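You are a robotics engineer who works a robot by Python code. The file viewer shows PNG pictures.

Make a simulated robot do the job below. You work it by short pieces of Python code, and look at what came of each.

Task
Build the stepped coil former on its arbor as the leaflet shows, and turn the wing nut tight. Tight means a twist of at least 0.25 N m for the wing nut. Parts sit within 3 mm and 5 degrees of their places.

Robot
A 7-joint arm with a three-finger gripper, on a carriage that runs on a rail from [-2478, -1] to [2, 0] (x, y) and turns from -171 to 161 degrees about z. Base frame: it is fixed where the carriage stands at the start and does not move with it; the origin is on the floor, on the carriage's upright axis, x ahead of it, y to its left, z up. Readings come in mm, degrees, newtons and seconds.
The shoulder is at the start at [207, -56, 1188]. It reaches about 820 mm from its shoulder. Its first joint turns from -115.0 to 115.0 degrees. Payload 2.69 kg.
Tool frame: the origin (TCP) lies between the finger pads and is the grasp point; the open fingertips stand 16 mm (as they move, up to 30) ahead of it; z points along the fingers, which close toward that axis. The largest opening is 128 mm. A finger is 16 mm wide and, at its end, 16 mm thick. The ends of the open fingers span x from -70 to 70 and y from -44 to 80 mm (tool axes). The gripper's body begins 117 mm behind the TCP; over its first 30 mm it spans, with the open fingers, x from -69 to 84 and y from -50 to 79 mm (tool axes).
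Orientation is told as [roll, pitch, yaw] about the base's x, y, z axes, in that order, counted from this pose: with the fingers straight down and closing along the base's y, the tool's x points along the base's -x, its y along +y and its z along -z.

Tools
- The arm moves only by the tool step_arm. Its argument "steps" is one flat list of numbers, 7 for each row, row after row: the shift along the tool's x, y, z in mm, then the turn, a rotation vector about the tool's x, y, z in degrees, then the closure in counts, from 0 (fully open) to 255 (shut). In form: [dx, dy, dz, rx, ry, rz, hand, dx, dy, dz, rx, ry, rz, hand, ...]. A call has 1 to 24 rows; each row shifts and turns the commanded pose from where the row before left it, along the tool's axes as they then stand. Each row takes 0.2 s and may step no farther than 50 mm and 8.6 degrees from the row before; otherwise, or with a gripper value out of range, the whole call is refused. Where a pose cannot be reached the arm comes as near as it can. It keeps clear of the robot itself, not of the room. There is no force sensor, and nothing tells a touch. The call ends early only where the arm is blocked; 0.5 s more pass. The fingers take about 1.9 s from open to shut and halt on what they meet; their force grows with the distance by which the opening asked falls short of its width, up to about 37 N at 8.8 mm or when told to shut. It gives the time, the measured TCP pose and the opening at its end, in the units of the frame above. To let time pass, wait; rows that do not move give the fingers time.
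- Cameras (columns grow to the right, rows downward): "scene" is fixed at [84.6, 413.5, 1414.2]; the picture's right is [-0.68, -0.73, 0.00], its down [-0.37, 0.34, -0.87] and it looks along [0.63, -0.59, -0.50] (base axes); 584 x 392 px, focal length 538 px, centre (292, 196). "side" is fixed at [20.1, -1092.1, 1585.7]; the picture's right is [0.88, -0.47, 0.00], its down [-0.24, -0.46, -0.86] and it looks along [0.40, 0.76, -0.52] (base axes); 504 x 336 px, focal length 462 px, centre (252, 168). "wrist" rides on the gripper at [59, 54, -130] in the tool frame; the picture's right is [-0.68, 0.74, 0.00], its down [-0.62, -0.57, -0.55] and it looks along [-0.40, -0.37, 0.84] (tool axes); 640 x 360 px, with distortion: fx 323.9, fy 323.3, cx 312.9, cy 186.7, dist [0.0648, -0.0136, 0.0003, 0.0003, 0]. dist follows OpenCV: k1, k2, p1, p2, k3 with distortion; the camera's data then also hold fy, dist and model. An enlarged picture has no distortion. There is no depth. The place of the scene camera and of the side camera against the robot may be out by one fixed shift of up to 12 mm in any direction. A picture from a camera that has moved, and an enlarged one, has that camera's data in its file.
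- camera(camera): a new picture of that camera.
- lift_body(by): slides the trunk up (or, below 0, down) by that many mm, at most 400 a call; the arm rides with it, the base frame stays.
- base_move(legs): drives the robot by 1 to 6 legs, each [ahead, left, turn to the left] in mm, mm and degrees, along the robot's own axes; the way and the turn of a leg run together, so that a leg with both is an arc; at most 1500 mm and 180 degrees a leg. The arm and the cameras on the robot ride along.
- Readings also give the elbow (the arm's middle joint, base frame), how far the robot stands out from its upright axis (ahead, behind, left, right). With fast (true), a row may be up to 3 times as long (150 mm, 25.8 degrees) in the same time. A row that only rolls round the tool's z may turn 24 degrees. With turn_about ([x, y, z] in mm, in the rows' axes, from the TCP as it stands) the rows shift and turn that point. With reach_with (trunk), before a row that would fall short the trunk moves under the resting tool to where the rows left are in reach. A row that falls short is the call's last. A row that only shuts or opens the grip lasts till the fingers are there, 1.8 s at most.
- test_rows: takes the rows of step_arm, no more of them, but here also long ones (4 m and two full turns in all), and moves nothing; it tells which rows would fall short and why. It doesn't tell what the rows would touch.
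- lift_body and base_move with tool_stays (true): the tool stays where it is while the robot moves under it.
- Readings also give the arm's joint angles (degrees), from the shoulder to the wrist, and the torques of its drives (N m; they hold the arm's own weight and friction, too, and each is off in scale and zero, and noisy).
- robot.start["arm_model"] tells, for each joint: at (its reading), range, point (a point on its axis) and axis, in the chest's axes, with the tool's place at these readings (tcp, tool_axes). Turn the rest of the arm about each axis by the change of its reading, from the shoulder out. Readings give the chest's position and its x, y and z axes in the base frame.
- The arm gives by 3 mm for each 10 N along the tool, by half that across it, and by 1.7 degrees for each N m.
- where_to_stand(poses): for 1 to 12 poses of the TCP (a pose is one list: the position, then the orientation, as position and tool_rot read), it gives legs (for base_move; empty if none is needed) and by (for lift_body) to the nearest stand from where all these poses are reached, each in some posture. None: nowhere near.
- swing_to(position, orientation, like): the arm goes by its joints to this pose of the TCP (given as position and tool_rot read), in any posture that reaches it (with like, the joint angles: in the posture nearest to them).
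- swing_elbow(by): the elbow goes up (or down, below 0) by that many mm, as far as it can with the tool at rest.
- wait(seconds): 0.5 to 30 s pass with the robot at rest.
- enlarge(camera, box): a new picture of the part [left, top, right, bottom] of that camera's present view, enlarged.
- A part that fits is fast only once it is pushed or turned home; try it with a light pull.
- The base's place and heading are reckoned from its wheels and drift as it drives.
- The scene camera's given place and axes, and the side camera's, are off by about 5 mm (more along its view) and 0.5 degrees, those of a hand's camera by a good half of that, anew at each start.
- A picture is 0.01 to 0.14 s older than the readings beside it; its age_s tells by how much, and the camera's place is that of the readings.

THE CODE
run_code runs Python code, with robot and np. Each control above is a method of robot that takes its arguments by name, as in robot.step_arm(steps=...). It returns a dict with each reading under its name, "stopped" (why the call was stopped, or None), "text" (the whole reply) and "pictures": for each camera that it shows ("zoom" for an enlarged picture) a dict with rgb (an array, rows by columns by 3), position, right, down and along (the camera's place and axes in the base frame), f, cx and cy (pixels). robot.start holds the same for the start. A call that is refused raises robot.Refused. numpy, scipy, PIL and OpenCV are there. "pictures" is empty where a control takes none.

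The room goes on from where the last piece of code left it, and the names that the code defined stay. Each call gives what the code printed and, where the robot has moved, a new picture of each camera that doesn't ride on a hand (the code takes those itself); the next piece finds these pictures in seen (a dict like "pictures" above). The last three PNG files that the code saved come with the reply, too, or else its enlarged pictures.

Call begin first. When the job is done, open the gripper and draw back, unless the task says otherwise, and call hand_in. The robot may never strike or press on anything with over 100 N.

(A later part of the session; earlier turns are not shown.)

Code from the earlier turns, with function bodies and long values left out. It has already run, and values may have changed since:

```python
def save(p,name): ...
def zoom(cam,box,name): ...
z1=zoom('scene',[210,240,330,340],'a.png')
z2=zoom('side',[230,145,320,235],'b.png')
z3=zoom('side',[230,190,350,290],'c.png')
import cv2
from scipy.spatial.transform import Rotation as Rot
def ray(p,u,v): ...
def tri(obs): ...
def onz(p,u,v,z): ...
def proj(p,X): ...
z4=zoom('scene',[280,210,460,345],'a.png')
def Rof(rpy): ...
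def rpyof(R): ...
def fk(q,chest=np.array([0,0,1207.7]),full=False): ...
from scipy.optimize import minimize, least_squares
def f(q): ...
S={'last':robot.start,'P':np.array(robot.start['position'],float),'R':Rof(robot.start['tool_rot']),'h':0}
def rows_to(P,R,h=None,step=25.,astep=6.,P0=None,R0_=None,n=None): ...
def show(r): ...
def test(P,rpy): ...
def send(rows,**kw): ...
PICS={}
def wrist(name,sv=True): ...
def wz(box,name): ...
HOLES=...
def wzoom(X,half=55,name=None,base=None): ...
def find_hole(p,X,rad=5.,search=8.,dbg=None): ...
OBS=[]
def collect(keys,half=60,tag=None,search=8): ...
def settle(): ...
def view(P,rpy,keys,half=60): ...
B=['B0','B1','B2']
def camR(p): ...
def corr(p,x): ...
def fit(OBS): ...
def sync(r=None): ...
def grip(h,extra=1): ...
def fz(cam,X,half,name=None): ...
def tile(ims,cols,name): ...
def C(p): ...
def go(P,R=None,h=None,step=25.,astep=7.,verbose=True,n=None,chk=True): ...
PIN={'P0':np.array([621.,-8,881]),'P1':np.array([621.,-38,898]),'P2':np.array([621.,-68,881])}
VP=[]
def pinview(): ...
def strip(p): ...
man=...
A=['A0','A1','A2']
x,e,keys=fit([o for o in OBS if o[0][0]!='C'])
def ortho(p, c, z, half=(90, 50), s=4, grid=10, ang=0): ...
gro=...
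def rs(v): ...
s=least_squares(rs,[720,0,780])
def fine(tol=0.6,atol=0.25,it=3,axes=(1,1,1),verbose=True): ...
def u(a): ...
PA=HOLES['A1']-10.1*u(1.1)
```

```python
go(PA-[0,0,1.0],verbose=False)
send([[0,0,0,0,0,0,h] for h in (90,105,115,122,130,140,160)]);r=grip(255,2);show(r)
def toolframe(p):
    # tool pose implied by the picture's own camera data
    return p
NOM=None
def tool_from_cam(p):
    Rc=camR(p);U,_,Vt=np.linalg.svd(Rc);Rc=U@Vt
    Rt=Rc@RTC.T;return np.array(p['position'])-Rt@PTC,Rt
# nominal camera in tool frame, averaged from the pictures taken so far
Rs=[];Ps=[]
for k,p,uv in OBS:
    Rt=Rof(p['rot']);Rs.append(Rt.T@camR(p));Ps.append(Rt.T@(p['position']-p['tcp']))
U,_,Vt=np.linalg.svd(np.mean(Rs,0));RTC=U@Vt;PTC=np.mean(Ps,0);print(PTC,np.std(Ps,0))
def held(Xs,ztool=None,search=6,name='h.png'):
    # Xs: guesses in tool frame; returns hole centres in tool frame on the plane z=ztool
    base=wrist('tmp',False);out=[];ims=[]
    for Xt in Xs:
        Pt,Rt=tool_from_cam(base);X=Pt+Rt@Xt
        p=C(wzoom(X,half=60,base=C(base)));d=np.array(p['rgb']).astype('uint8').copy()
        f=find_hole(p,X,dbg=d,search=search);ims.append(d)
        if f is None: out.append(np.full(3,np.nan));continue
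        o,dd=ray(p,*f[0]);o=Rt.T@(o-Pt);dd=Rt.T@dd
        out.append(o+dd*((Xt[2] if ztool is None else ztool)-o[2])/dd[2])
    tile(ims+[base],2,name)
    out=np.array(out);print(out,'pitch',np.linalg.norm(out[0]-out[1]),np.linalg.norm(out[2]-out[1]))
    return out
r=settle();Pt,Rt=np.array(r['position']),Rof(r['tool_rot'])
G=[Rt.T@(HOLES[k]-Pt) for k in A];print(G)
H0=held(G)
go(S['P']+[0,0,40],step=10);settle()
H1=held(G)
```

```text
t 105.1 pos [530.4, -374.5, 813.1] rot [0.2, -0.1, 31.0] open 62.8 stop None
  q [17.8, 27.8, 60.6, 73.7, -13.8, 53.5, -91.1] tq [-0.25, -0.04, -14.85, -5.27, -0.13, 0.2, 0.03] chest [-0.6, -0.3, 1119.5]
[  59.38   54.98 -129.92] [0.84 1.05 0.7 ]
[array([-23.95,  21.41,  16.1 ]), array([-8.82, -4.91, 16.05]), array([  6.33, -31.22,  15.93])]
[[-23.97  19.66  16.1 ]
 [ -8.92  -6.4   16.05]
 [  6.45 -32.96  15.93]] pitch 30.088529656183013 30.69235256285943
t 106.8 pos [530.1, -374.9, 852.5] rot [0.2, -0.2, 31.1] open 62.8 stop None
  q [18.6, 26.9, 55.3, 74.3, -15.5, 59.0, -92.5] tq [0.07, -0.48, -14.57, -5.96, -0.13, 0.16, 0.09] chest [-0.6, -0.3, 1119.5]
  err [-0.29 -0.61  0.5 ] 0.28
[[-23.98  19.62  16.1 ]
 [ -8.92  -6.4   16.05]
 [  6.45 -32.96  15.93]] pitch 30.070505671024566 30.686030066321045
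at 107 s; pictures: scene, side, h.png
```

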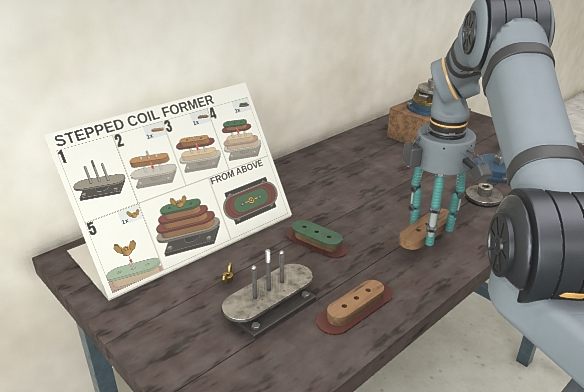

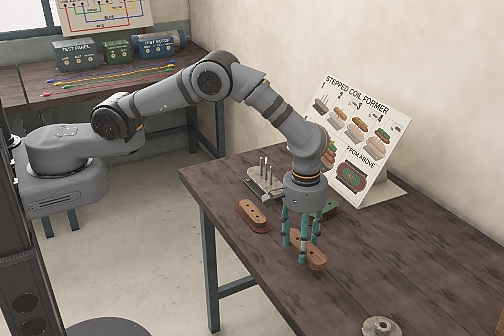

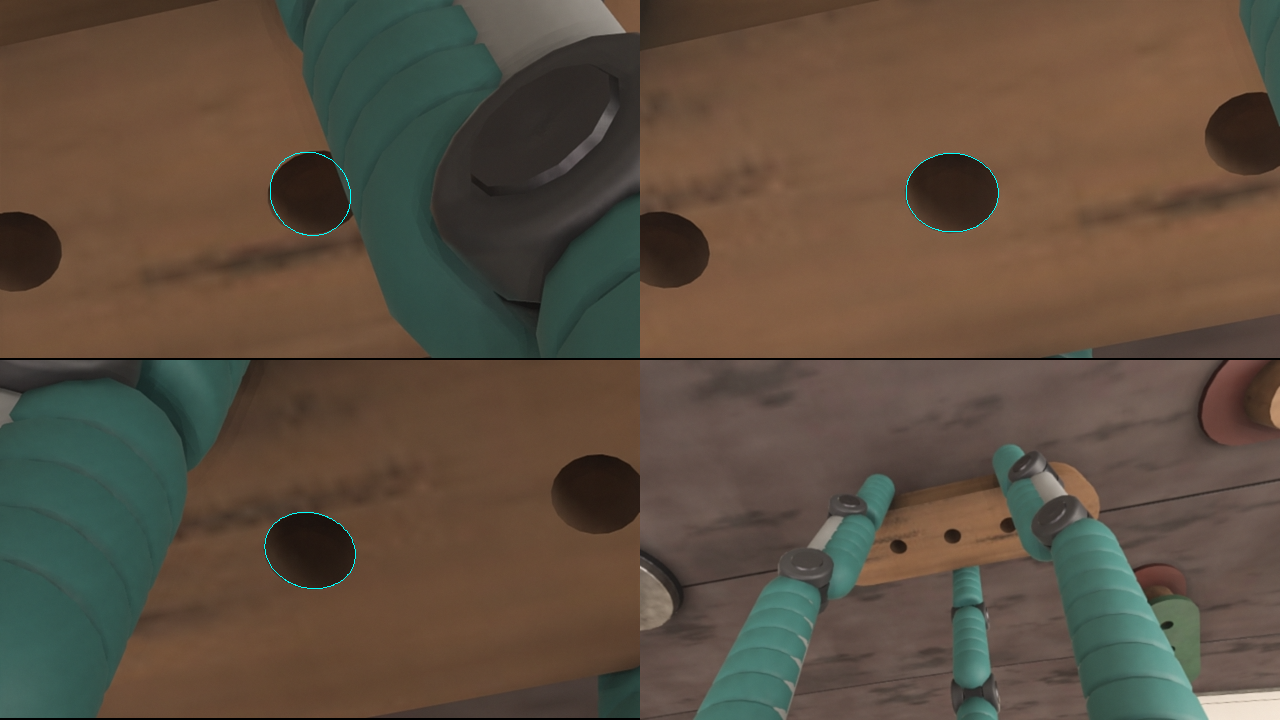

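```python
seenk=set()
for k,p,uv in OBS:
    key=tuple(p['position'])
    if key in seenk: continue
    seenk.add(key);Pt,Rt=tool_from_cam(p)
    print(p['tcp'],p['rot'],'| cam-implied minus reading',Pt-p['tcp'],rpyof(Rt)-p['rot'])
```

```text
[ 598.3  -82.4 1019.6] [0. 0. 0.] | cam-implied minus reading [ 0.25  0.61 -0.27] [ 0.09 -0.04 -0.02]
[ 520.5 -152.2  929.5] [0. 0. 0.] | cam-implied minus reading [ 0.24  0.84 -0.31] [-0.07 -0.04  0.08]
[ 519.6 -151.4  928.7] [  0.    0.1 -70.1] | cam-implied minus reading [ 0.56 -0.3  -0.02] [ 0.09  0.12 -0.06]
[ 519.8 -151.   928.7] [-0.4 -0.1 70.2] | cam-implied minus reading [ 0.5   1.39 -0.93] [0.14 0.06 0.04]
[ 520.2 -151.   929.8] [  0.    0.  139.8] | cam-implied minus reading [ 0.85  1.35 -0.37] [-0.09  0.14  0.18]
[ 509.2 -160.4  860.1] [ -0.1   0.2 119.9] | cam-implied minus reading [ 1.79  0.24 -0.64] [ 0.08 -0.16  0.05]
[ 509.5 -162.4  858.8] [ 0.  -0.1 45. ] | cam-implied minus reading [ 0.34  0.94 -0.01] [-0.   -0.   -0.03]
[ 503.8 -145.   859.7] [  0.2  -0.1 -30. ] | cam-implied minus reading [-0.91 -0.38 -0.85] [-0.17  0.01 -0.05]
[ 503.8 -147.3  859.5] [   0.1    0.  -110.1] | cam-implied minus reading [ 0.44  2.55 -0.07] [-0.11  0.06 -0.08]
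[ 505.4 -152.2  888.4] [ 19.9  -0.2 -44.9] | cam-implied minus reading [-0.36  0.48  0.07] [ 0.15 -0.05 -0.06]
[ 504.4 -151.5  890.3] [-19.9   0.3 -45.1] | cam-implied minus reading [ 0.71  0.88 -0.88] [ 0.04 -0.04  0.06]
[ 505.9 -152.6  890.7] [  0.  -20.2   0. ] | cam-implied minus reading [-0.82  1.32 -0.04] [ 0.01 -0.05 -0.01]
[ 505.3 -151.7  888.9] [ 5.4 13.   1.7] | cam-implied minus reading [0.58 0.75 0.27] [ 0.04  0.15 -0.12]
[601.4 -37.4 959.6] [ 0.1  0.  30. ] | cam-implied minus reading [ 0.63 -0.93 -0.18] [-0.04  0.01 -0.01]
[641.2 -38.  948.6] [ -0.2   0.1 -40. ] | cam-implied minus reading [-0.05 -0.12 -0.33] [-0.14  0.03 -0.21]
[641.4 -31.  948.2] [   0.     0.1 -120. ] | cam-implied minus reading [1.21 0.04 0.38] [-0.07 -0.04 -0.06]
[642.2 -45.5 948.2] [ 0.   0.2 99.6] | cam-implied minus reading [ 0.53  0.73 -0.06] [-0.04 -0.02  0.12]
[571.5 -37.8 933. ] [-0.1  0.2 29.7] | cam-implied minus reading [-1.07  0.46 -0.07] [-0.01  0.05 -0.08]
[ 540.7 -371.7  927.1] [-0.3  0.2 29.5] | cam-implied minus reading [0.58 1.16 1.58] [0.02 0.07 0.09]
[ 539.1 -371.7  879.3] [ -0.3  -0.2 -50.3] | cam-implied minus reading [ 0.34  0.48 -0.67] [-0.1  -0.05  0.02]
[ 538.8 -372.6  877.8] [ 0.1 -0.2 99.5] | cam-implied minus reading [2.58 0.44 1.18] [-0.08 -0.1   0.17]
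[ 538.2 -372.7  877.7] [-0.1  0.3 29.6] | cam-implied minus reading [ 1.41 -0.28  1.85] [ 0.16 -0.03  0.06]
at 107 s; pictures: none, as the robot has not moved
```

```python
hA=np.array([-8.3,-5.8,14.7])
go([S['P'][0],S['P'][1],975])
R=Rof([0,0,29.6]);T=HOLES['P1']-R@hA;T[2]=990
go(T,R);fine()
b=wrist('w');p=wzoom(HOLES['P1']+[0,0,15],half=110,name='w1',base=C(b))
```

```text
t 108.7 pos [529.6, -375.8, 975.5] rot [0.1, -0.1, 31.1] open 62.0 stop None
  q [23.5, 20.5, 43.0, 67.9, -23.3, 82.0, -98.5] tq [-0.07, -0.47, -14.03, -6.69, 0.01, 0.19, 0.05] chest [-0.5, -0.5, 1119.4]
  err [-0.79 -1.51  0.5 ] 0.14
t 112.0 pos [614.1, -39.6, 990.4] rot [0.3, -0.3, 29.5] open 62.0 stop None
  q [-9.5, 19.2, 31.6, 85.5, -20.1, 73.9, -60.0] tq [-0.21, 0.21, -12.41, -5.87, 0.07, 0.03, 0.06] chest [-0.6, -0.6, 1119.8]
  err [ 1.12 -0.69  0.4 ] 0.44
fine [613.2, -39.1, 990.4] [-0.3, 0.1, 29.5] err [ 0.22 -0.19  0.4 ] 1
at 113 s; pictures: scene, side, w.png, w1.png
```

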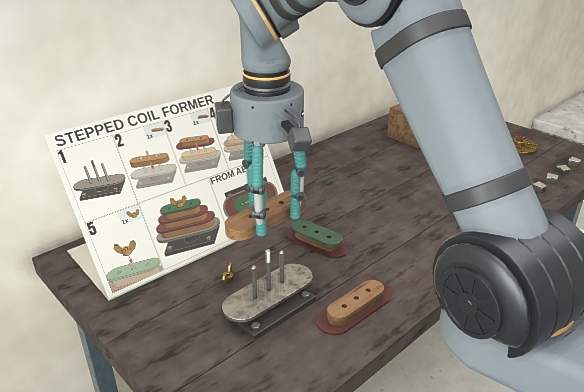

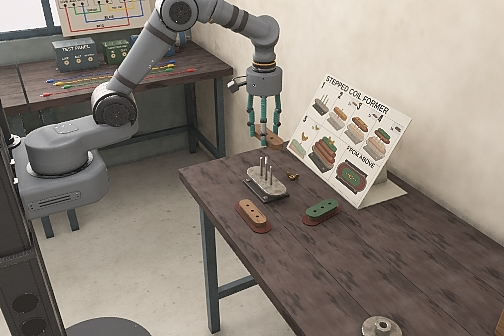

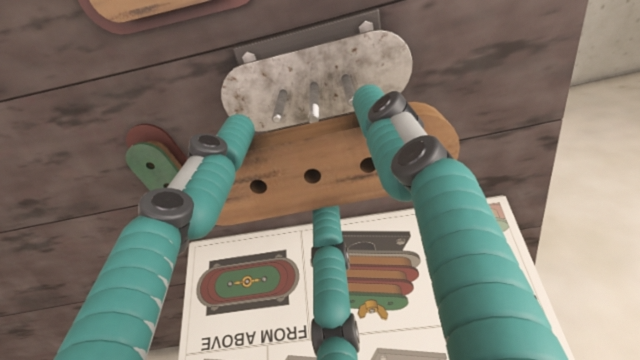

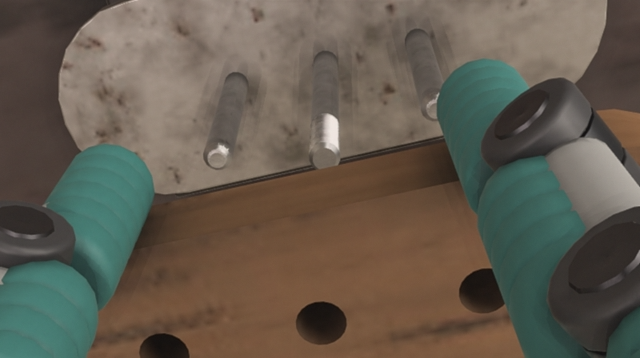

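```python
H=held(G,ztool=14.5)
p=wzoom(HOLES['P1']+[0,-8,-5],half=53,name='w2',base=C(b));pc=C(p)
Pt,Rt=tool_from_cam(p)
print('holes world',[Pt+Rt@h for h in H]);print([proj(pc,HOLES[k]) for k in ('P0','P1','P2')],HOLES['P1'])
```

```text
[[-22.99  20.03  14.5 ]
 [ -8.19  -5.68  14.5 ]
 [  6.99 -32.06  14.5 ]] pitch 29.67342489356581 30.432452686324126
holes world [array([624.74, -10.15, 975.46]), array([624.5 , -39.82, 975.6 ]), array([624.27, -70.26, 975.74])]
[array([616.12,  84.65]), array([383.94, 183.56]), array([161.75, 184.49])] [623.06 -39.85 897.31]
at 113 s; pictures: h.png, w2.png
```

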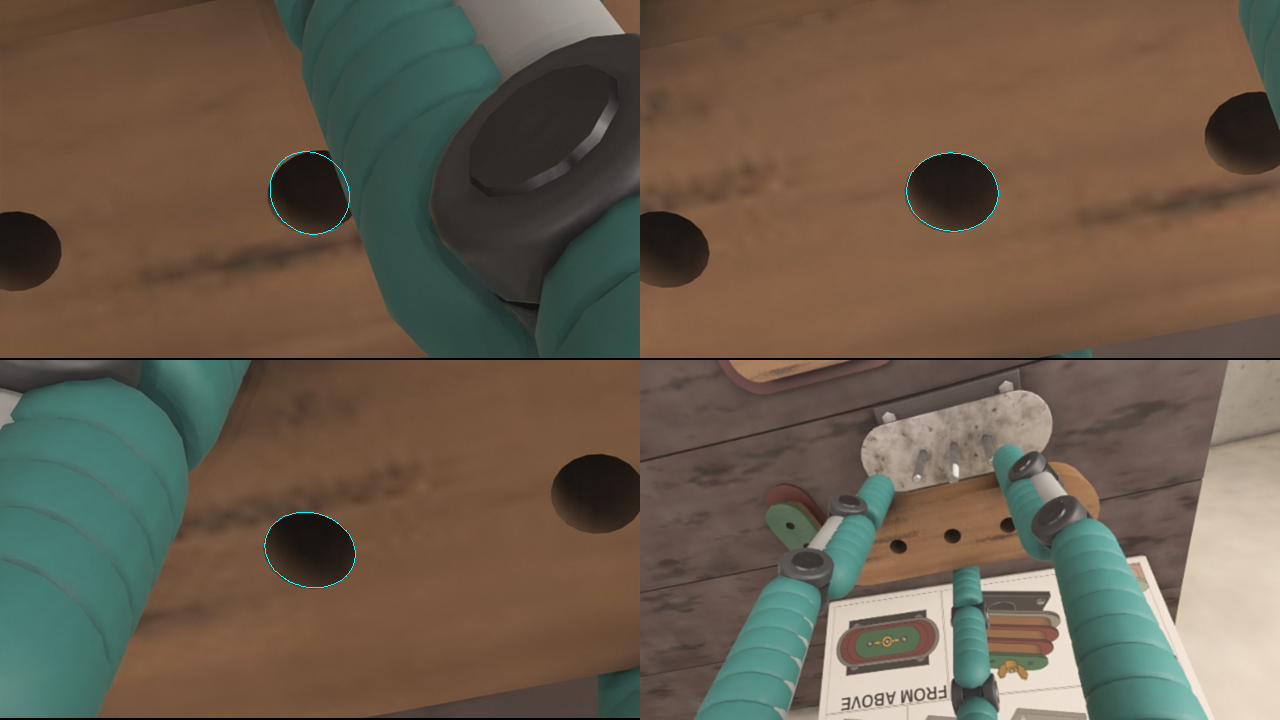

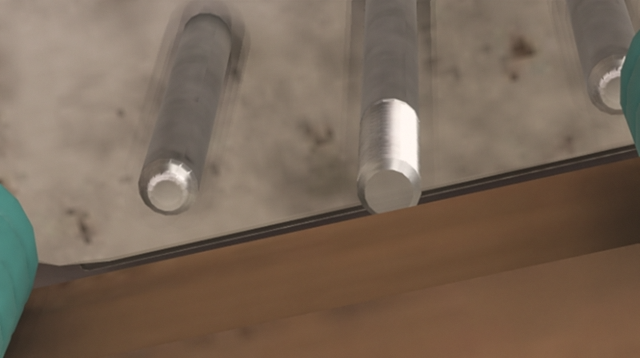

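```python
print(onz(pc,389,192,897.3),onz(pc,167,195,880.4))
def fitfixed(obs):
    def res(x):
        o=[]
        for p,k,uv in obs:
            q=corr(p,x);o+=list((proj(q,HOLES[k])-uv)/q['f']*np.linalg.norm(HOLES[k]-q['position']))
        return np.r_[o,x[:3]/10*0.4,x[3:]/0.5*0.4]
    s=least_squares(res,np.zeros(6));print(s.x,s.fun[:-6]);return s.x
so=[(z1,'P0',(229,104)),(z1,'P1',(283,40)),(z1,'P2',(338,45)),(z1,'N',(126,135)),(z4,'A0',(426,109)),(z4,'A1',(451,91)),(z4,'A2',(476,73)),(z4,'B0',(217,279)),(z4,'B1',(252,255)),(z4,'B2',(286,233)),(PICS['sN'],'P0',(442,144)),(PICS['sN'],'P1',(526,46)),(PICS['sN'],'N',(284,191)),(PICS['sA'],'A0',(246,208)),(PICS['sA'],'A1',(297.5,172)),(PICS['sA'],'A2',(347.5,137))]
do=[(z2,'P0',(202,47)),(z2,'P1',(219,45)),(z2,'P2',(238,80)),(z2,'N',(317,117)),(z3,'A0',(273,203)),(z3,'A1',(296,227)),(z3,'A2',(320,251)),(z3,'B0',(110,51)),(z3,'B1',(126,70)),(z3,'B2',(142,89))]
FC={'scene':fitfixed(so),'side':fitfixed(do)}
def fzc(cam,X,half,name=None):
    p=fz(cam,np.array(X)+[8,-6,0],half,name);p=corr(p,FC[cam])
    if name:PICS[name]=p
    return p
def mark(p,pts,col=(255,0,0),r=3):
    d=np.array(p['rgb']).astype('uint8').copy()
    for X in pts:
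        uv=proj(p,X);cv2.drawMarker(d,(int(round(uv[0])),int(round(uv[1]))),col,cv2.MARKER_CROSS,2*r+1,1)
    return d
T2=T.copy();T2[2]=934
go(T2,step=12);fine()
def check(ztop,name='a.png'):
    pts=[np.r_[HOLES[k][:2],ztop] for k in ('P0','P1','P2')]
    a=fzc('scene',pts[1]-[0,0,20],49,'s1_');b=fzc('side',pts[1]-[0,0,20],42,'s2_')
    tile([mark(a,pts+[HOLES[k] for k in PIN]),mark(b,pts+[HOLES[k] for k in PIN])],2,name);return a,b
a,b=check(934-14.5)
wrist('w');
```

```text
[624.27 -39.5  897.3 ] [624.53 -69.79 880.4 ]
[ 5.43 -0.99 -1.38 -0.56 -0.19 -0.12] [-0.41  0.    0.48  0.43  0.52 -0.16 -0.04  0.45 -0.43  0.09  0.26 -0.05  0.39  0.18 -0.37  0.14 -0.05  0.28  0.1  -0.26 -0.32 -0.54  0.33 -0.23 -0.07  0.04
 -0.38  0.09 -0.11 -0.13  0.1  -0.33]
[-4.3  -7.28 -2.66 -0.09 -0.11  0.33] [-0.42 -0.2   0.28  0.2  -0.25  0.03  0.26  0.21  0.26  0.06  0.04 -0.18 -0.27  0.25 -0.2   0.2  -0.12 -0.31  0.42 -0.28]
t 114.9 pos [611.8, -40.2, 936.4] rot [-0.3, 0.1, 29.5] open 62.0 stop None
  q [-11.4, 21.4, 36.1, 91.8, -16.7, 60.8, -55.6] tq [-1.02, 0.24, -12.5, -5.43, 0.05, 0.04, 0.16] chest [-0.6, -0.3, 1119.8]
  err [-1.18 -1.29  2.4 ] 0.33
fine [613.5, -38.6, 934.0] [-0.3, 0.1, 29.5] err [0.52 0.31 0.  ] 1
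at 116 s; pictures: scene, side, s2_.png, a.png, w.png
```

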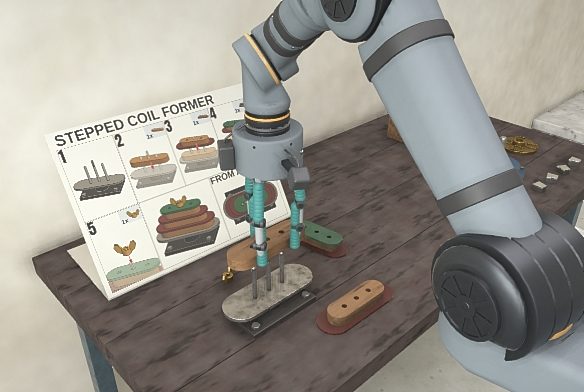

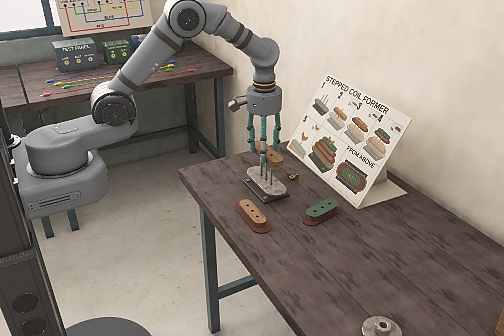

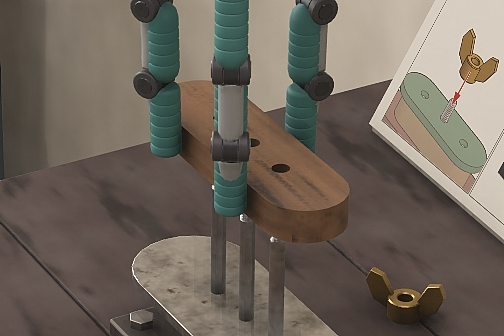

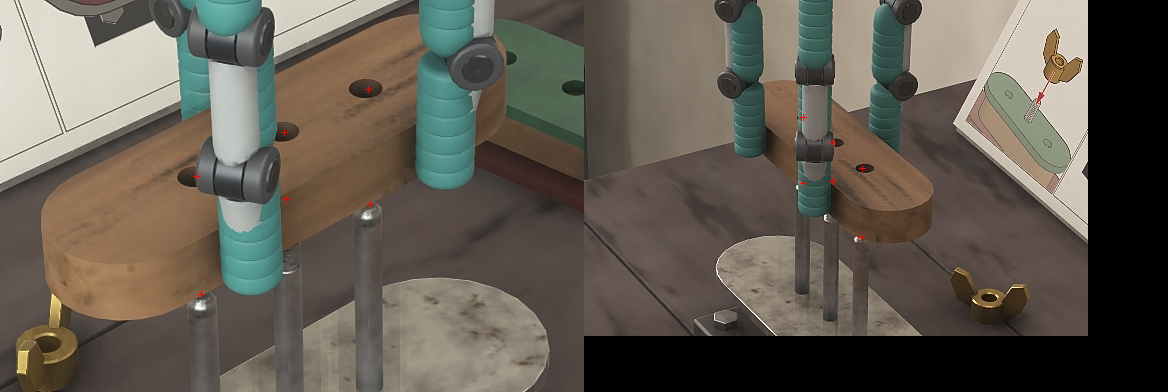

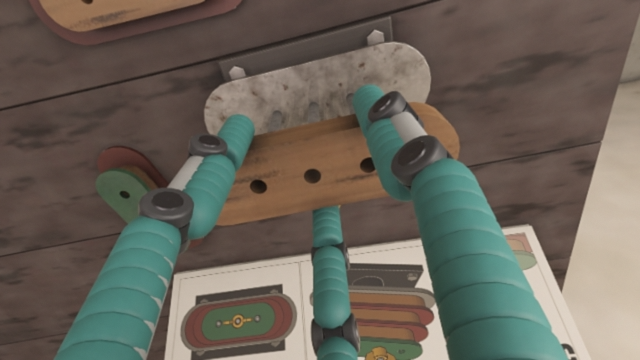

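```python
def descend(z,dz=4.,lim=4.0):
    while S['P'][2]>z+1e-6:
        P=S['P'].copy();P[2]=max(z,P[2]-dz)
        r=go(P,step=3,verbose=False,chk=False)
        e=np.array(r['position'])-P
        print(round(P[2],1),e,r['tool_rot'],r['opening'],r['joint torques'][2:4])
        if e[2]>lim: print('BLOCKED');return False
    return True
ok=descend(905)
a,b=check(905-14.5);wrist('w');
```

```text
930.0 [ 0.32  0.91 -1.  ] [-0.3, 0.2, 29.5] 62.0 [-12.52, -5.46]
926.0 [1.42 0.71 0.3 ] [-0.3, 0.1, 29.5] 62.0 [-12.4, -5.9]
922.0 [ 0.52 -0.49 -0.3 ] [0.3, 0.3, 29.5] 62.0 [-12.91, -5.43]
918.0 [ 1.32 -0.49 -1.1 ] [0.3, 0.3, 29.5] 62.0 [-12.64, -5.33]
914.0 [-0.98 -0.69 -0.2 ] [0.3, 0.3, 29.5] 62.0 [-12.87, -5.76]
910.0 [ 0.42 -0.29 -0.3 ] [0.3, 0.3, 29.5] 62.0 [-12.6, -6.03]
906.0 [ 0.02 -0.29 -0.1 ] [0.3, 0.3, 29.5] 62.0 [-12.73, -6.07]
905.0 [ 0.12  0.01 -0.4 ] [0.4, 0.3, 29.6] 62.0 [-12.86, -6.73]
at 122 s; pictures: scene, side, s2_.png, a.png, w.png
```

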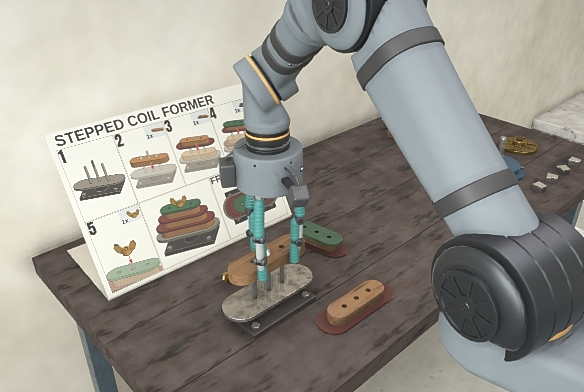

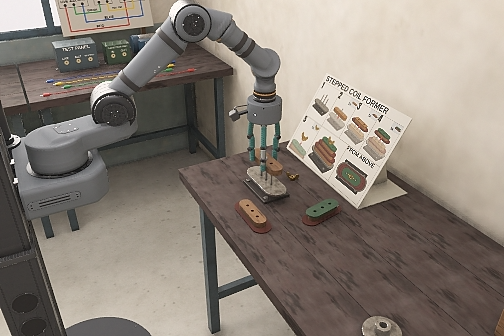

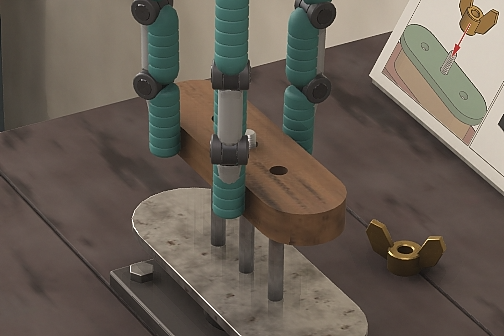

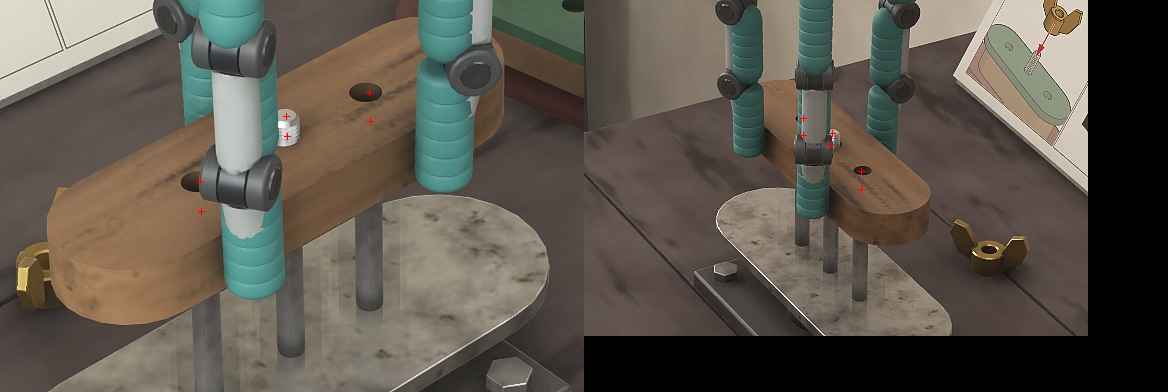

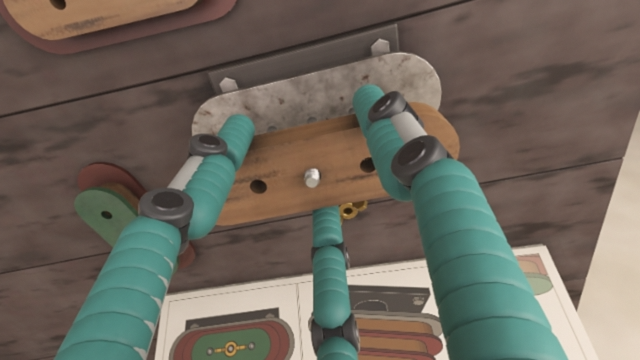

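```python
ok=descend(855,dz=7)
if ok: ok=descend(844,dz=2,lim=2.2)
a,b=check(833);
```

```text
898.0 [0.42 0.21 1.4 ] [0.3, 0.2, 29.6] 62.0 [-13.45, -6.13]
891.0 [0.32 0.11 1.3 ] [0.1, 0.2, 29.4] 62.0 [-12.6, -5.41]
884.0 [-0.68 -0.19  0.1 ] [0.0, 0.1, 29.4] 62.0 [-12.83, -5.65]
877.0 [0.12 0.61 0.3 ] [0.3, 0.2, 29.5] 62.0 [-13.7, -5.92]
870.0 [-0.38  0.61  0.6 ] [0.4, 0.2, 29.5] 62.0 [-13.69, -5.85]
863.0 [ 0.82 -0.79  1.3 ] [0.3, 0.2, 29.6] 62.0 [-12.99, -5.35]
856.0 [0.82 0.91 0.5 ] [0.2, 0.2, 29.4] 62.0 [-13.19, -5.14]
855.0 [0.82 0.91 1.4 ] [0.2, 0.2, 29.4] 62.0 [-12.98, -5.18]
853.0 [ 0.42 -0.69  0.8 ] [0.2, 0.2, 29.4] 62.0 [-13.41, -5.16]
851.0 [ 0.42 -0.29  0.6 ] [0.2, 0.2, 29.4] 62.0 [-13.53, -4.98]
849.0 [-0.08 -0.49  1.4 ] [0.2, 0.2, 29.4] 62.0 [-13.18, -4.78]
847.0 [-0.18  1.21  1.6 ] [0.3, 0.0, 29.7] 62.0 [-12.14, -4.57]
845.0 [-0.18  1.01  3.5 ] [0.3, -0.2, 29.5] 62.0 [-10.1, -3.98]
BLOCKED
at 132 s; pictures: scene, side, s1_.png, s2_.png, a.png
```

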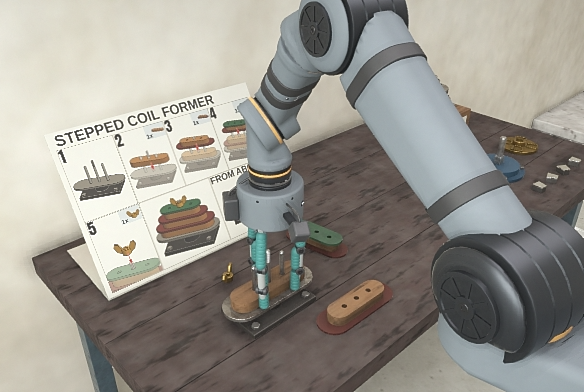

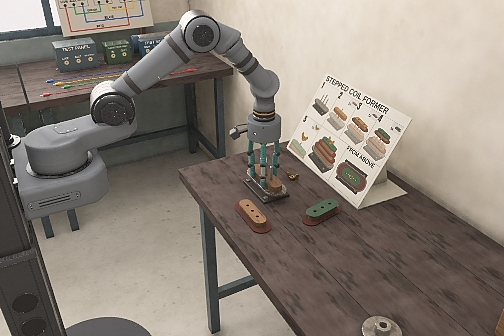

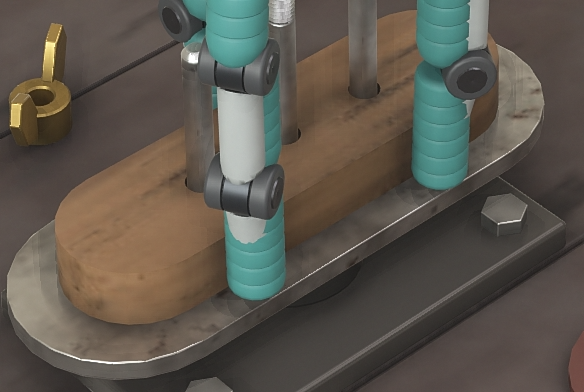

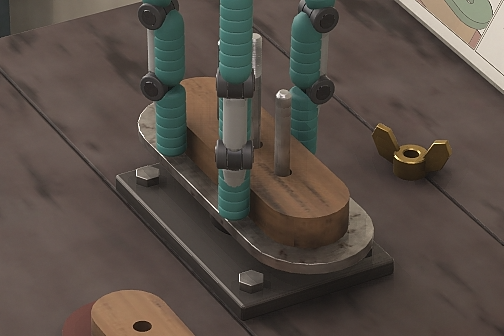

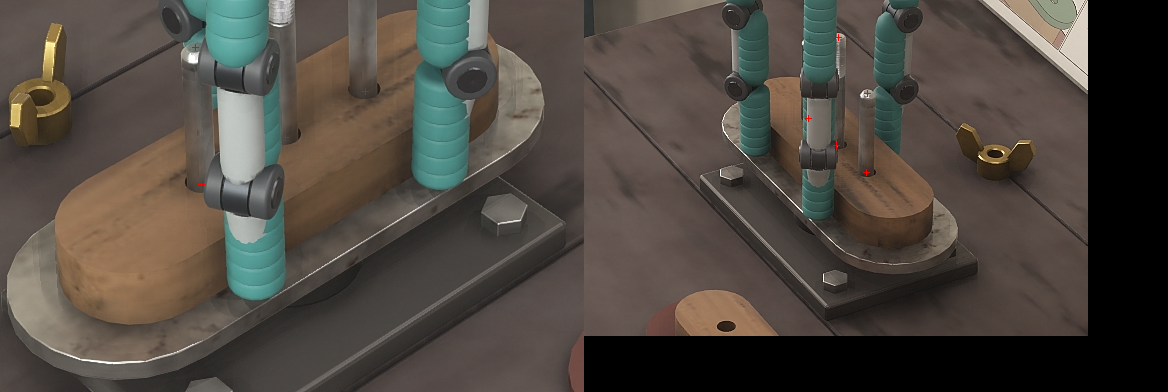

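```python
go(S['P']+[0,0,2.5],verbose=False,chk=False)
grip(80,2)
go([S['P'][0],S['P'][1],950],step=15)
PB=HOLES['B1']-9*u(-0.7);PB[2]=816
go([PB[0],PB[1],950],[0,0,29.3],verbose=False)
go([PB[0],PB[1],850],verbose=False);fine()
collect(B)
go(PB,step=10,verbose=False);fine()
wrist('w');a=fzc('scene',HOLES['B1'],55);b=fzc('side',HOLES['B1'],50);tile([a,b],2,'a.png')
```

```text
t 135.3 pos [613.4, -38.7, 951.0] rot [0.2, 0.1, 29.6] open 88.0 stop None
  q [-9.7, 19.0, 35.0, 89.7, -17.5, 64.9, -56.6] tq [0.12, -0.24, -11.87, -5.98, -0.13, 0.18, 0.11] chest [-0.2, 1.2, 1120.0]
  err [0.42 0.21 1.  ] 0.22
fine [510.2, -143.1, 850.1] [0.2, -0.3, 29.1] err [0.34 1.48 0.1 ] 3
B0 [ 516.49 -115.91  801.53] 8.59 9.62
B1 [ 516.28 -145.61  801.53] 8.44 9.29
B2 [ 516.05 -175.27  801.55] 8.18 9.51
fine [508.6, -145.3, 816.6] [0.0, 0.2, 29.5] err [-1.26 -0.72  0.6 ] 3
at 146 s; pictures: scene, side, w.png, a.png
```

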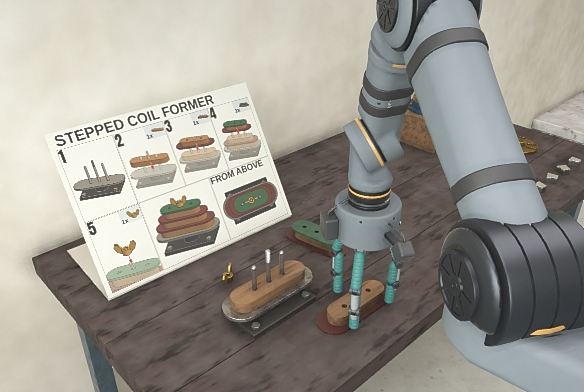

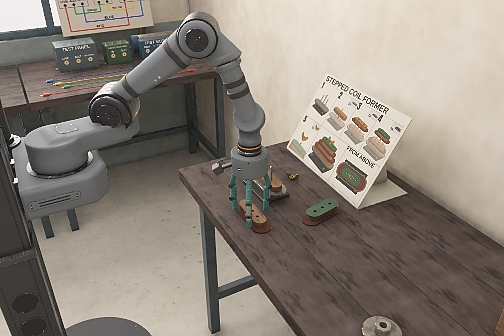

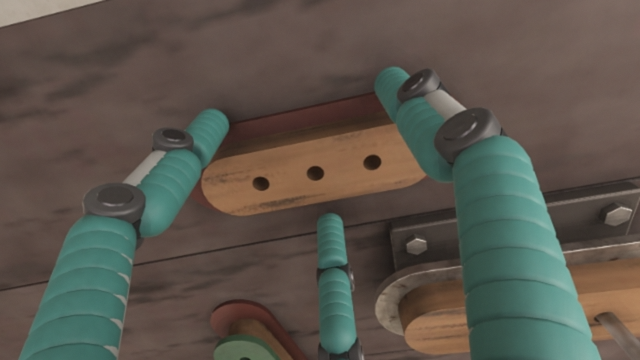

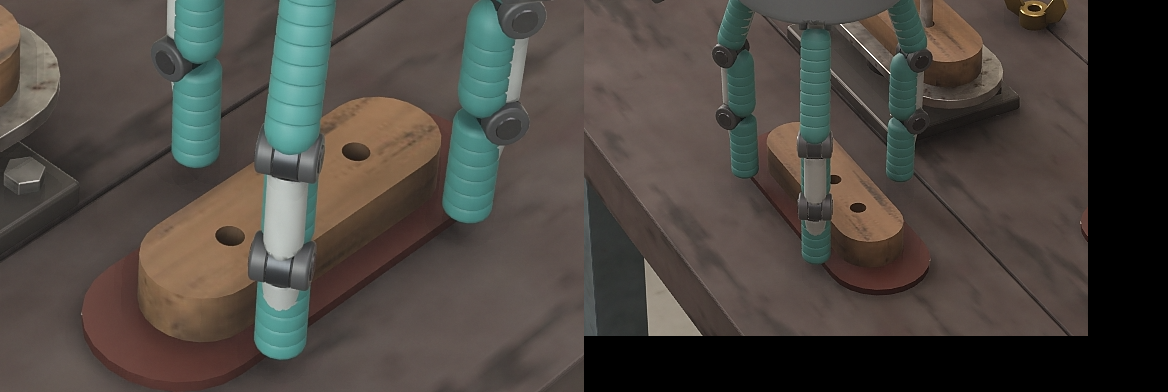

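```python
send([[0,0,0,0,0,0,h] for h in (100,115,128,138,146,155,175)]);r=grip(255,2);show(r)
r=settle();Pt,Rt=np.array(r['position']),Rof(r['tool_rot'])
G=[Rt.T@(HOLES[k]-Pt) for k in B];print(G)
H0=held(G,ztool=14)
go(S['P']+[0,0,30],step=8);go([S['P'][0],S['P'][1],1000])
settle();H1=held(G,ztool=14)
```

```text
t 150.0 pos [508.6, -145.3, 816.6] rot [0.0, 0.1, 29.5] open 54.0 stop None
  q [-8.0, 37.6, 43.9, 115.7, -6.3, 23.7, -64.8] tq [-0.36, 0.02, -11.24, -3.2, -0.05, 0.14, 0.11] chest [-0.9, 0.8, 1119.6]
[array([-24.49,  21.65,  15.02]), array([-9.25, -4.52, 15.05]), array([  6.  , -30.67,  15.06])]
[[   nan    nan    nan]
 [ -8.11  -3.09  14.  ]
 [  7.1  -29.22  14.  ]] pitch nan 30.231468360592068
t 151.7 pos [510.9, -145.1, 846.7] rot [0.1, 0.1, 29.5] open 54.0 stop None
  q [-7.3, 36.5, 38.7, 116.1, -7.8, 29.3, -65.9] tq [-0.01, -0.44, -11.06, -3.93, -0.12, 0.18, 0.07] chest [-1.0, 0.7, 1119.6]
  err [ 1.04 -0.52  0.7 ] 0.24
t 153.5 pos [511.1, -146.7, 999.5] rot [-0.1, 0.3, 29.6] open 54.0 stop None
  q [-2.2, 29.4, 17.4, 107.2, -17.9, 65.0, -74.4] tq [-0.03, -0.12, -9.26, -6.21, -0.01, 0.01, 0.14] chest [-0.9, 0.7, 1119.6]
  err [ 1.24 -2.12 -0.5 ] 0.44
[[   nan    nan    nan]
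 [ -8.12  -3.05  14.  ]
 [  7.11 -29.18  14.  ]] pitch nan 30.24259447589317
at 154 s; pictures: scene, side, h.png
```

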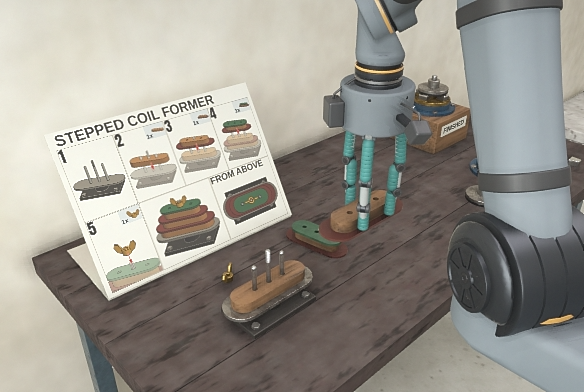

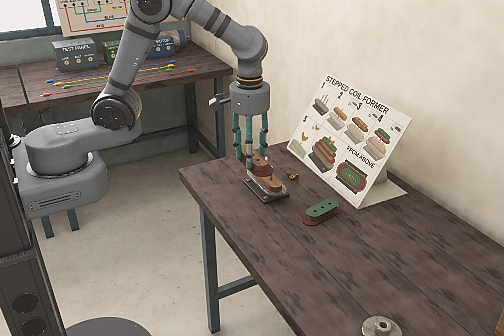

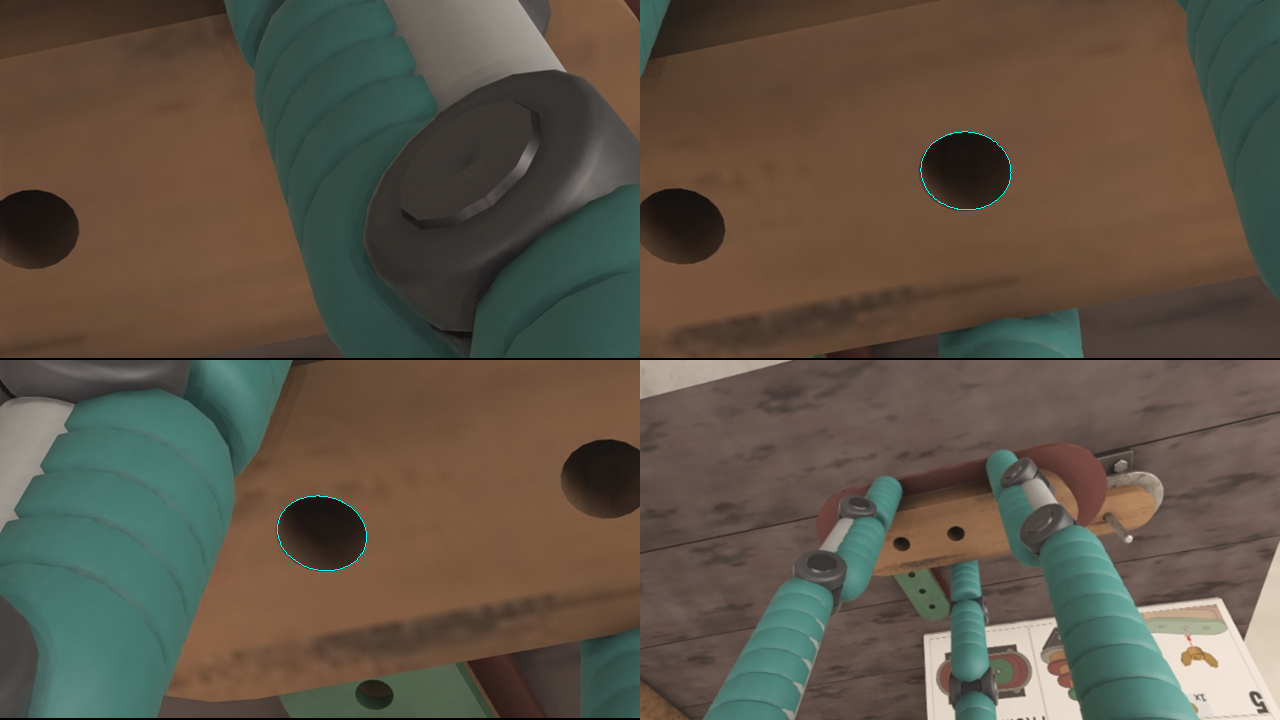

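```python
hB=np.array([-8.2,-3.1,14.2])
R=Rof([0,0,29.7]);T=HOLES['P1']-R@hB;T[2]=1000
go(T,R,verbose=False)
T[2]=939;go(T,step=12,verbose=False);fine()
a,b=check(939-14.2)
```

```text
fine [614.9, -41.1, 939.0] [-0.1, 0.3, 29.6] err [0.5  0.12 0.  ] 0
at 158 s; pictures: scene, side, s1_.png, s2_.png, a.png
```

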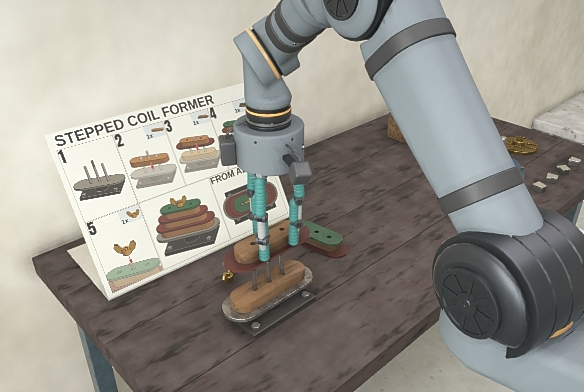

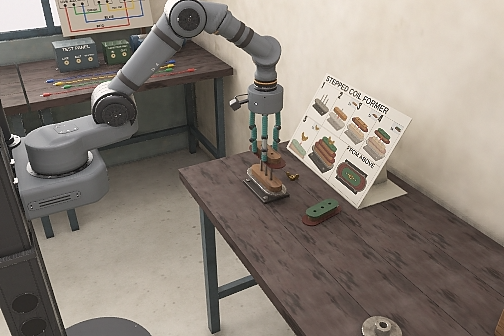

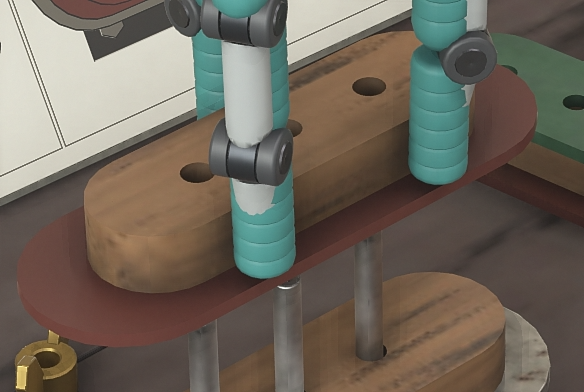

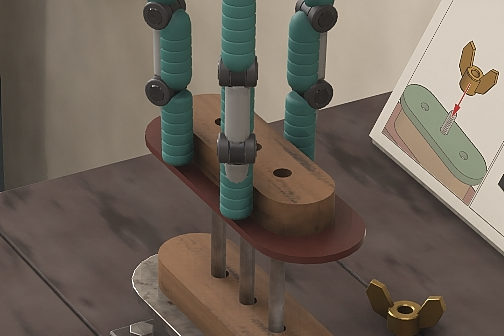

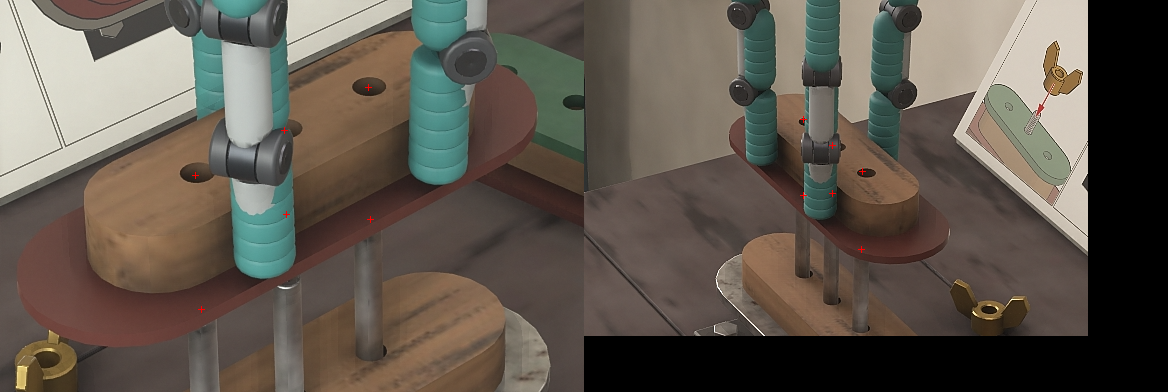

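```python
def tri_hole(a,b,X):
    fa=find_hole(a,X,search=4);fb=find_hole(b,X,search=4);print(fa,fb)
    return tri([(a,*fa[0]),(b,*fb[0])])
X,e=tri([(a,369,87),(b,282.5,173)]);print(X,e)
pinF,e=tri([(corr(PICS['sN'],FC['scene']),526,46),(corr(z2,FC['side']),219,45)]);print('stud by fixed cams',pinF,e)
pin2F,e=tri([(corr(z1,FC['scene']),338,45),(corr(z2,FC['side']),238,80)]);print('pin2 by fixed cams',pin2F,e)
d=pin2F-X;d[2]=0;print(d)
go(S['P']+d*0.9,verbose=False,chk=False);settle()
a,b=check(939-14.2)
```

```text
[624.37 -71.38 923.77] [0.2, 0.2]
stud by fixed cams [623.01 -39.37 897.3 ] [0.01, 0.01]
pin2 by fixed cams [623.44 -69.74 880.09] [0.02, 0.02]
[-0.93  1.64  0.  ]
at 159 s; pictures: scene, side, s1_.png, s2_.png, a.png
```

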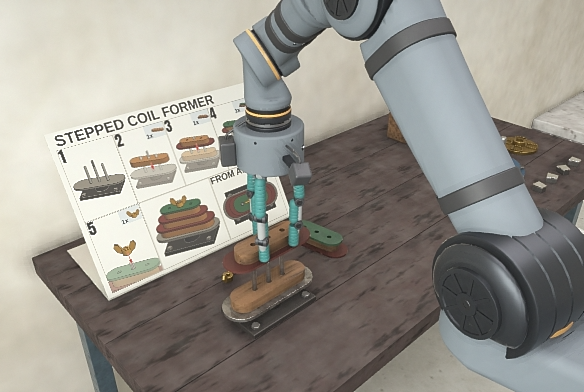

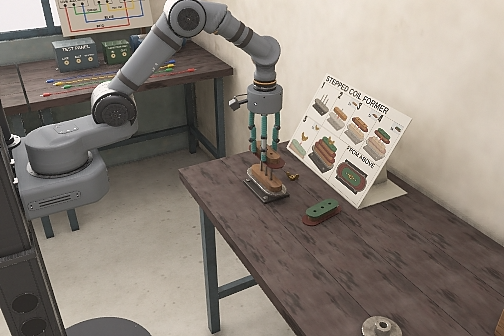

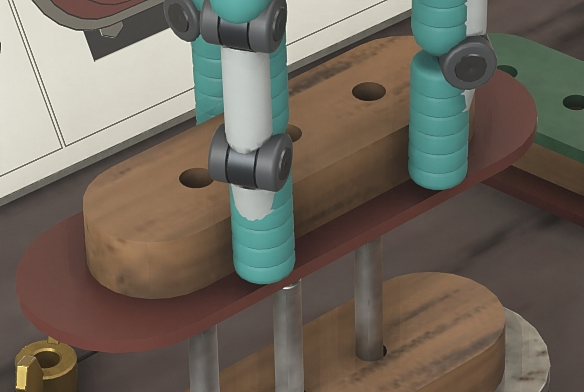

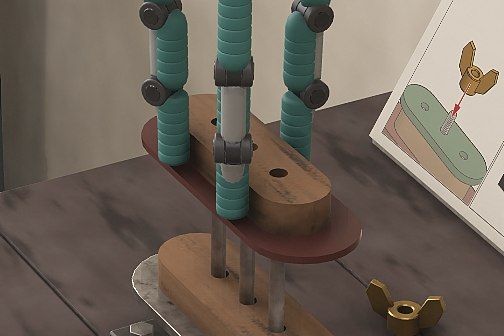

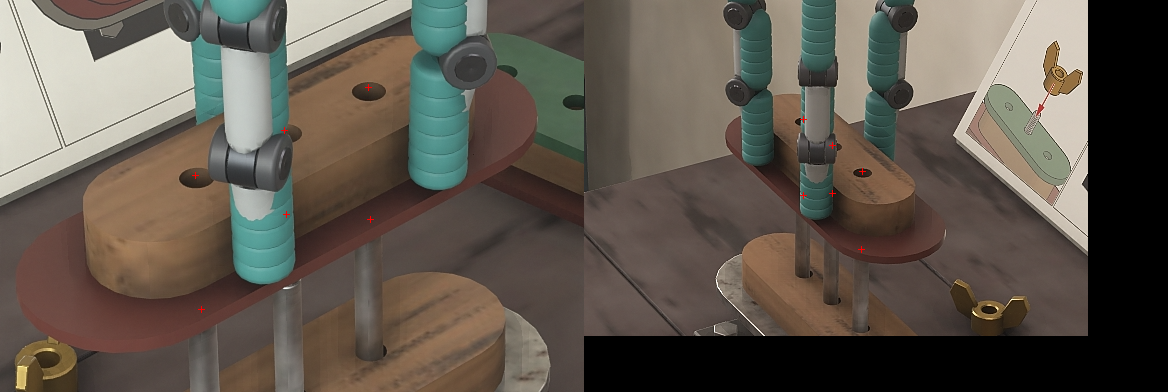

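```python
print(tri([(a,368.5,91.5),(b,278.5,173)]))
ok=descend(908,dz=4)
if ok: ok=descend(877,dz=7)
if ok: ok=descend(865,dz=2,lim=2.6)
a,b=check(855);
```

```text
(array([622.97, -69.99, 923.54]), [0.12, 0.12])
935.0 [ 0.53 -0.55  0.2 ] [-0.1, 0.3, 29.6] 54.0 [-12.97, -5.56]
931.0 [-0.47 -0.85 -0.4 ] [-0.1, 0.3, 29.6] 54.0 [-12.56, -6.06]
927.0 [-0.27 -1.35  0.2 ] [-0.1, 0.3, 29.6] 54.0 [-12.6, -5.49]
923.0 [ 0.33 -0.05  0.2 ] [-0.1, 0.3, 29.6] 54.0 [-12.91, -5.37]
919.0 [ 0.23 -1.35 -0.3 ] [-0.1, 0.3, 29.6] 54.0 [-12.91, -5.43]
915.0 [-0.27 -0.85 -1.5 ] [-0.1, 0.3, 29.6] 54.0 [-13.25, -5.37]
911.0 [-0.17 -1.05 -0.1 ] [-0.1, 0.3, 29.6] 54.0 [-12.78, -5.29]
908.0 [ 0.83 -1.75 -0.6 ] [-0.1, 0.3, 29.6] 54.0 [-13.26, -5.28]
901.0 [-1.17 -2.15 -0.8 ] [-0.1, 0.3, 29.6] 54.0 [-12.66, -5.63]
894.0 [ 0.43 -1.25 -0.9 ] [-0.1, 0.3, 29.6] 54.0 [-13.3, -5.11]
887.0 [-0.97  1.25  0.6 ] [-0.1, 0.3, 29.6] 54.0 [-13.19, -5.23]
880.0 [ 0.33 -1.45  0.2 ] [-0.1, 0.3, 29.6] 54.0 [-13.29, -4.91]
877.0 [ 0.63 -0.05 -0.4 ] [-0.1, 0.3, 29.6] 54.0 [-13.52, -5.0]
875.0 [ 0.23 -0.05 -0.6 ] [-0.1, 0.2, 29.6] 54.0 [-12.99, -4.63]
873.0 [-0.47 -0.65 -0.3 ] [-0.2, 0.2, 29.7] 54.0 [-13.37, -4.73]
871.0 [-1.07 -1.45 -0.5 ] [-0.2, 0.2, 29.7] 54.0 [-13.48, -4.86]
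869.0 [-0.97 -1.35  1.4 ] [-0.2, 0.2, 29.7] 54.0 [-11.58, -4.69]
867.0 [-1.07 -1.35  3.4 ] [0.0, 0.0, 29.8] 54.0 [-9.78, -3.91]
BLOCKED
at 171 s; pictures: scene, side, s1_.png, s2_.png, a.png
```

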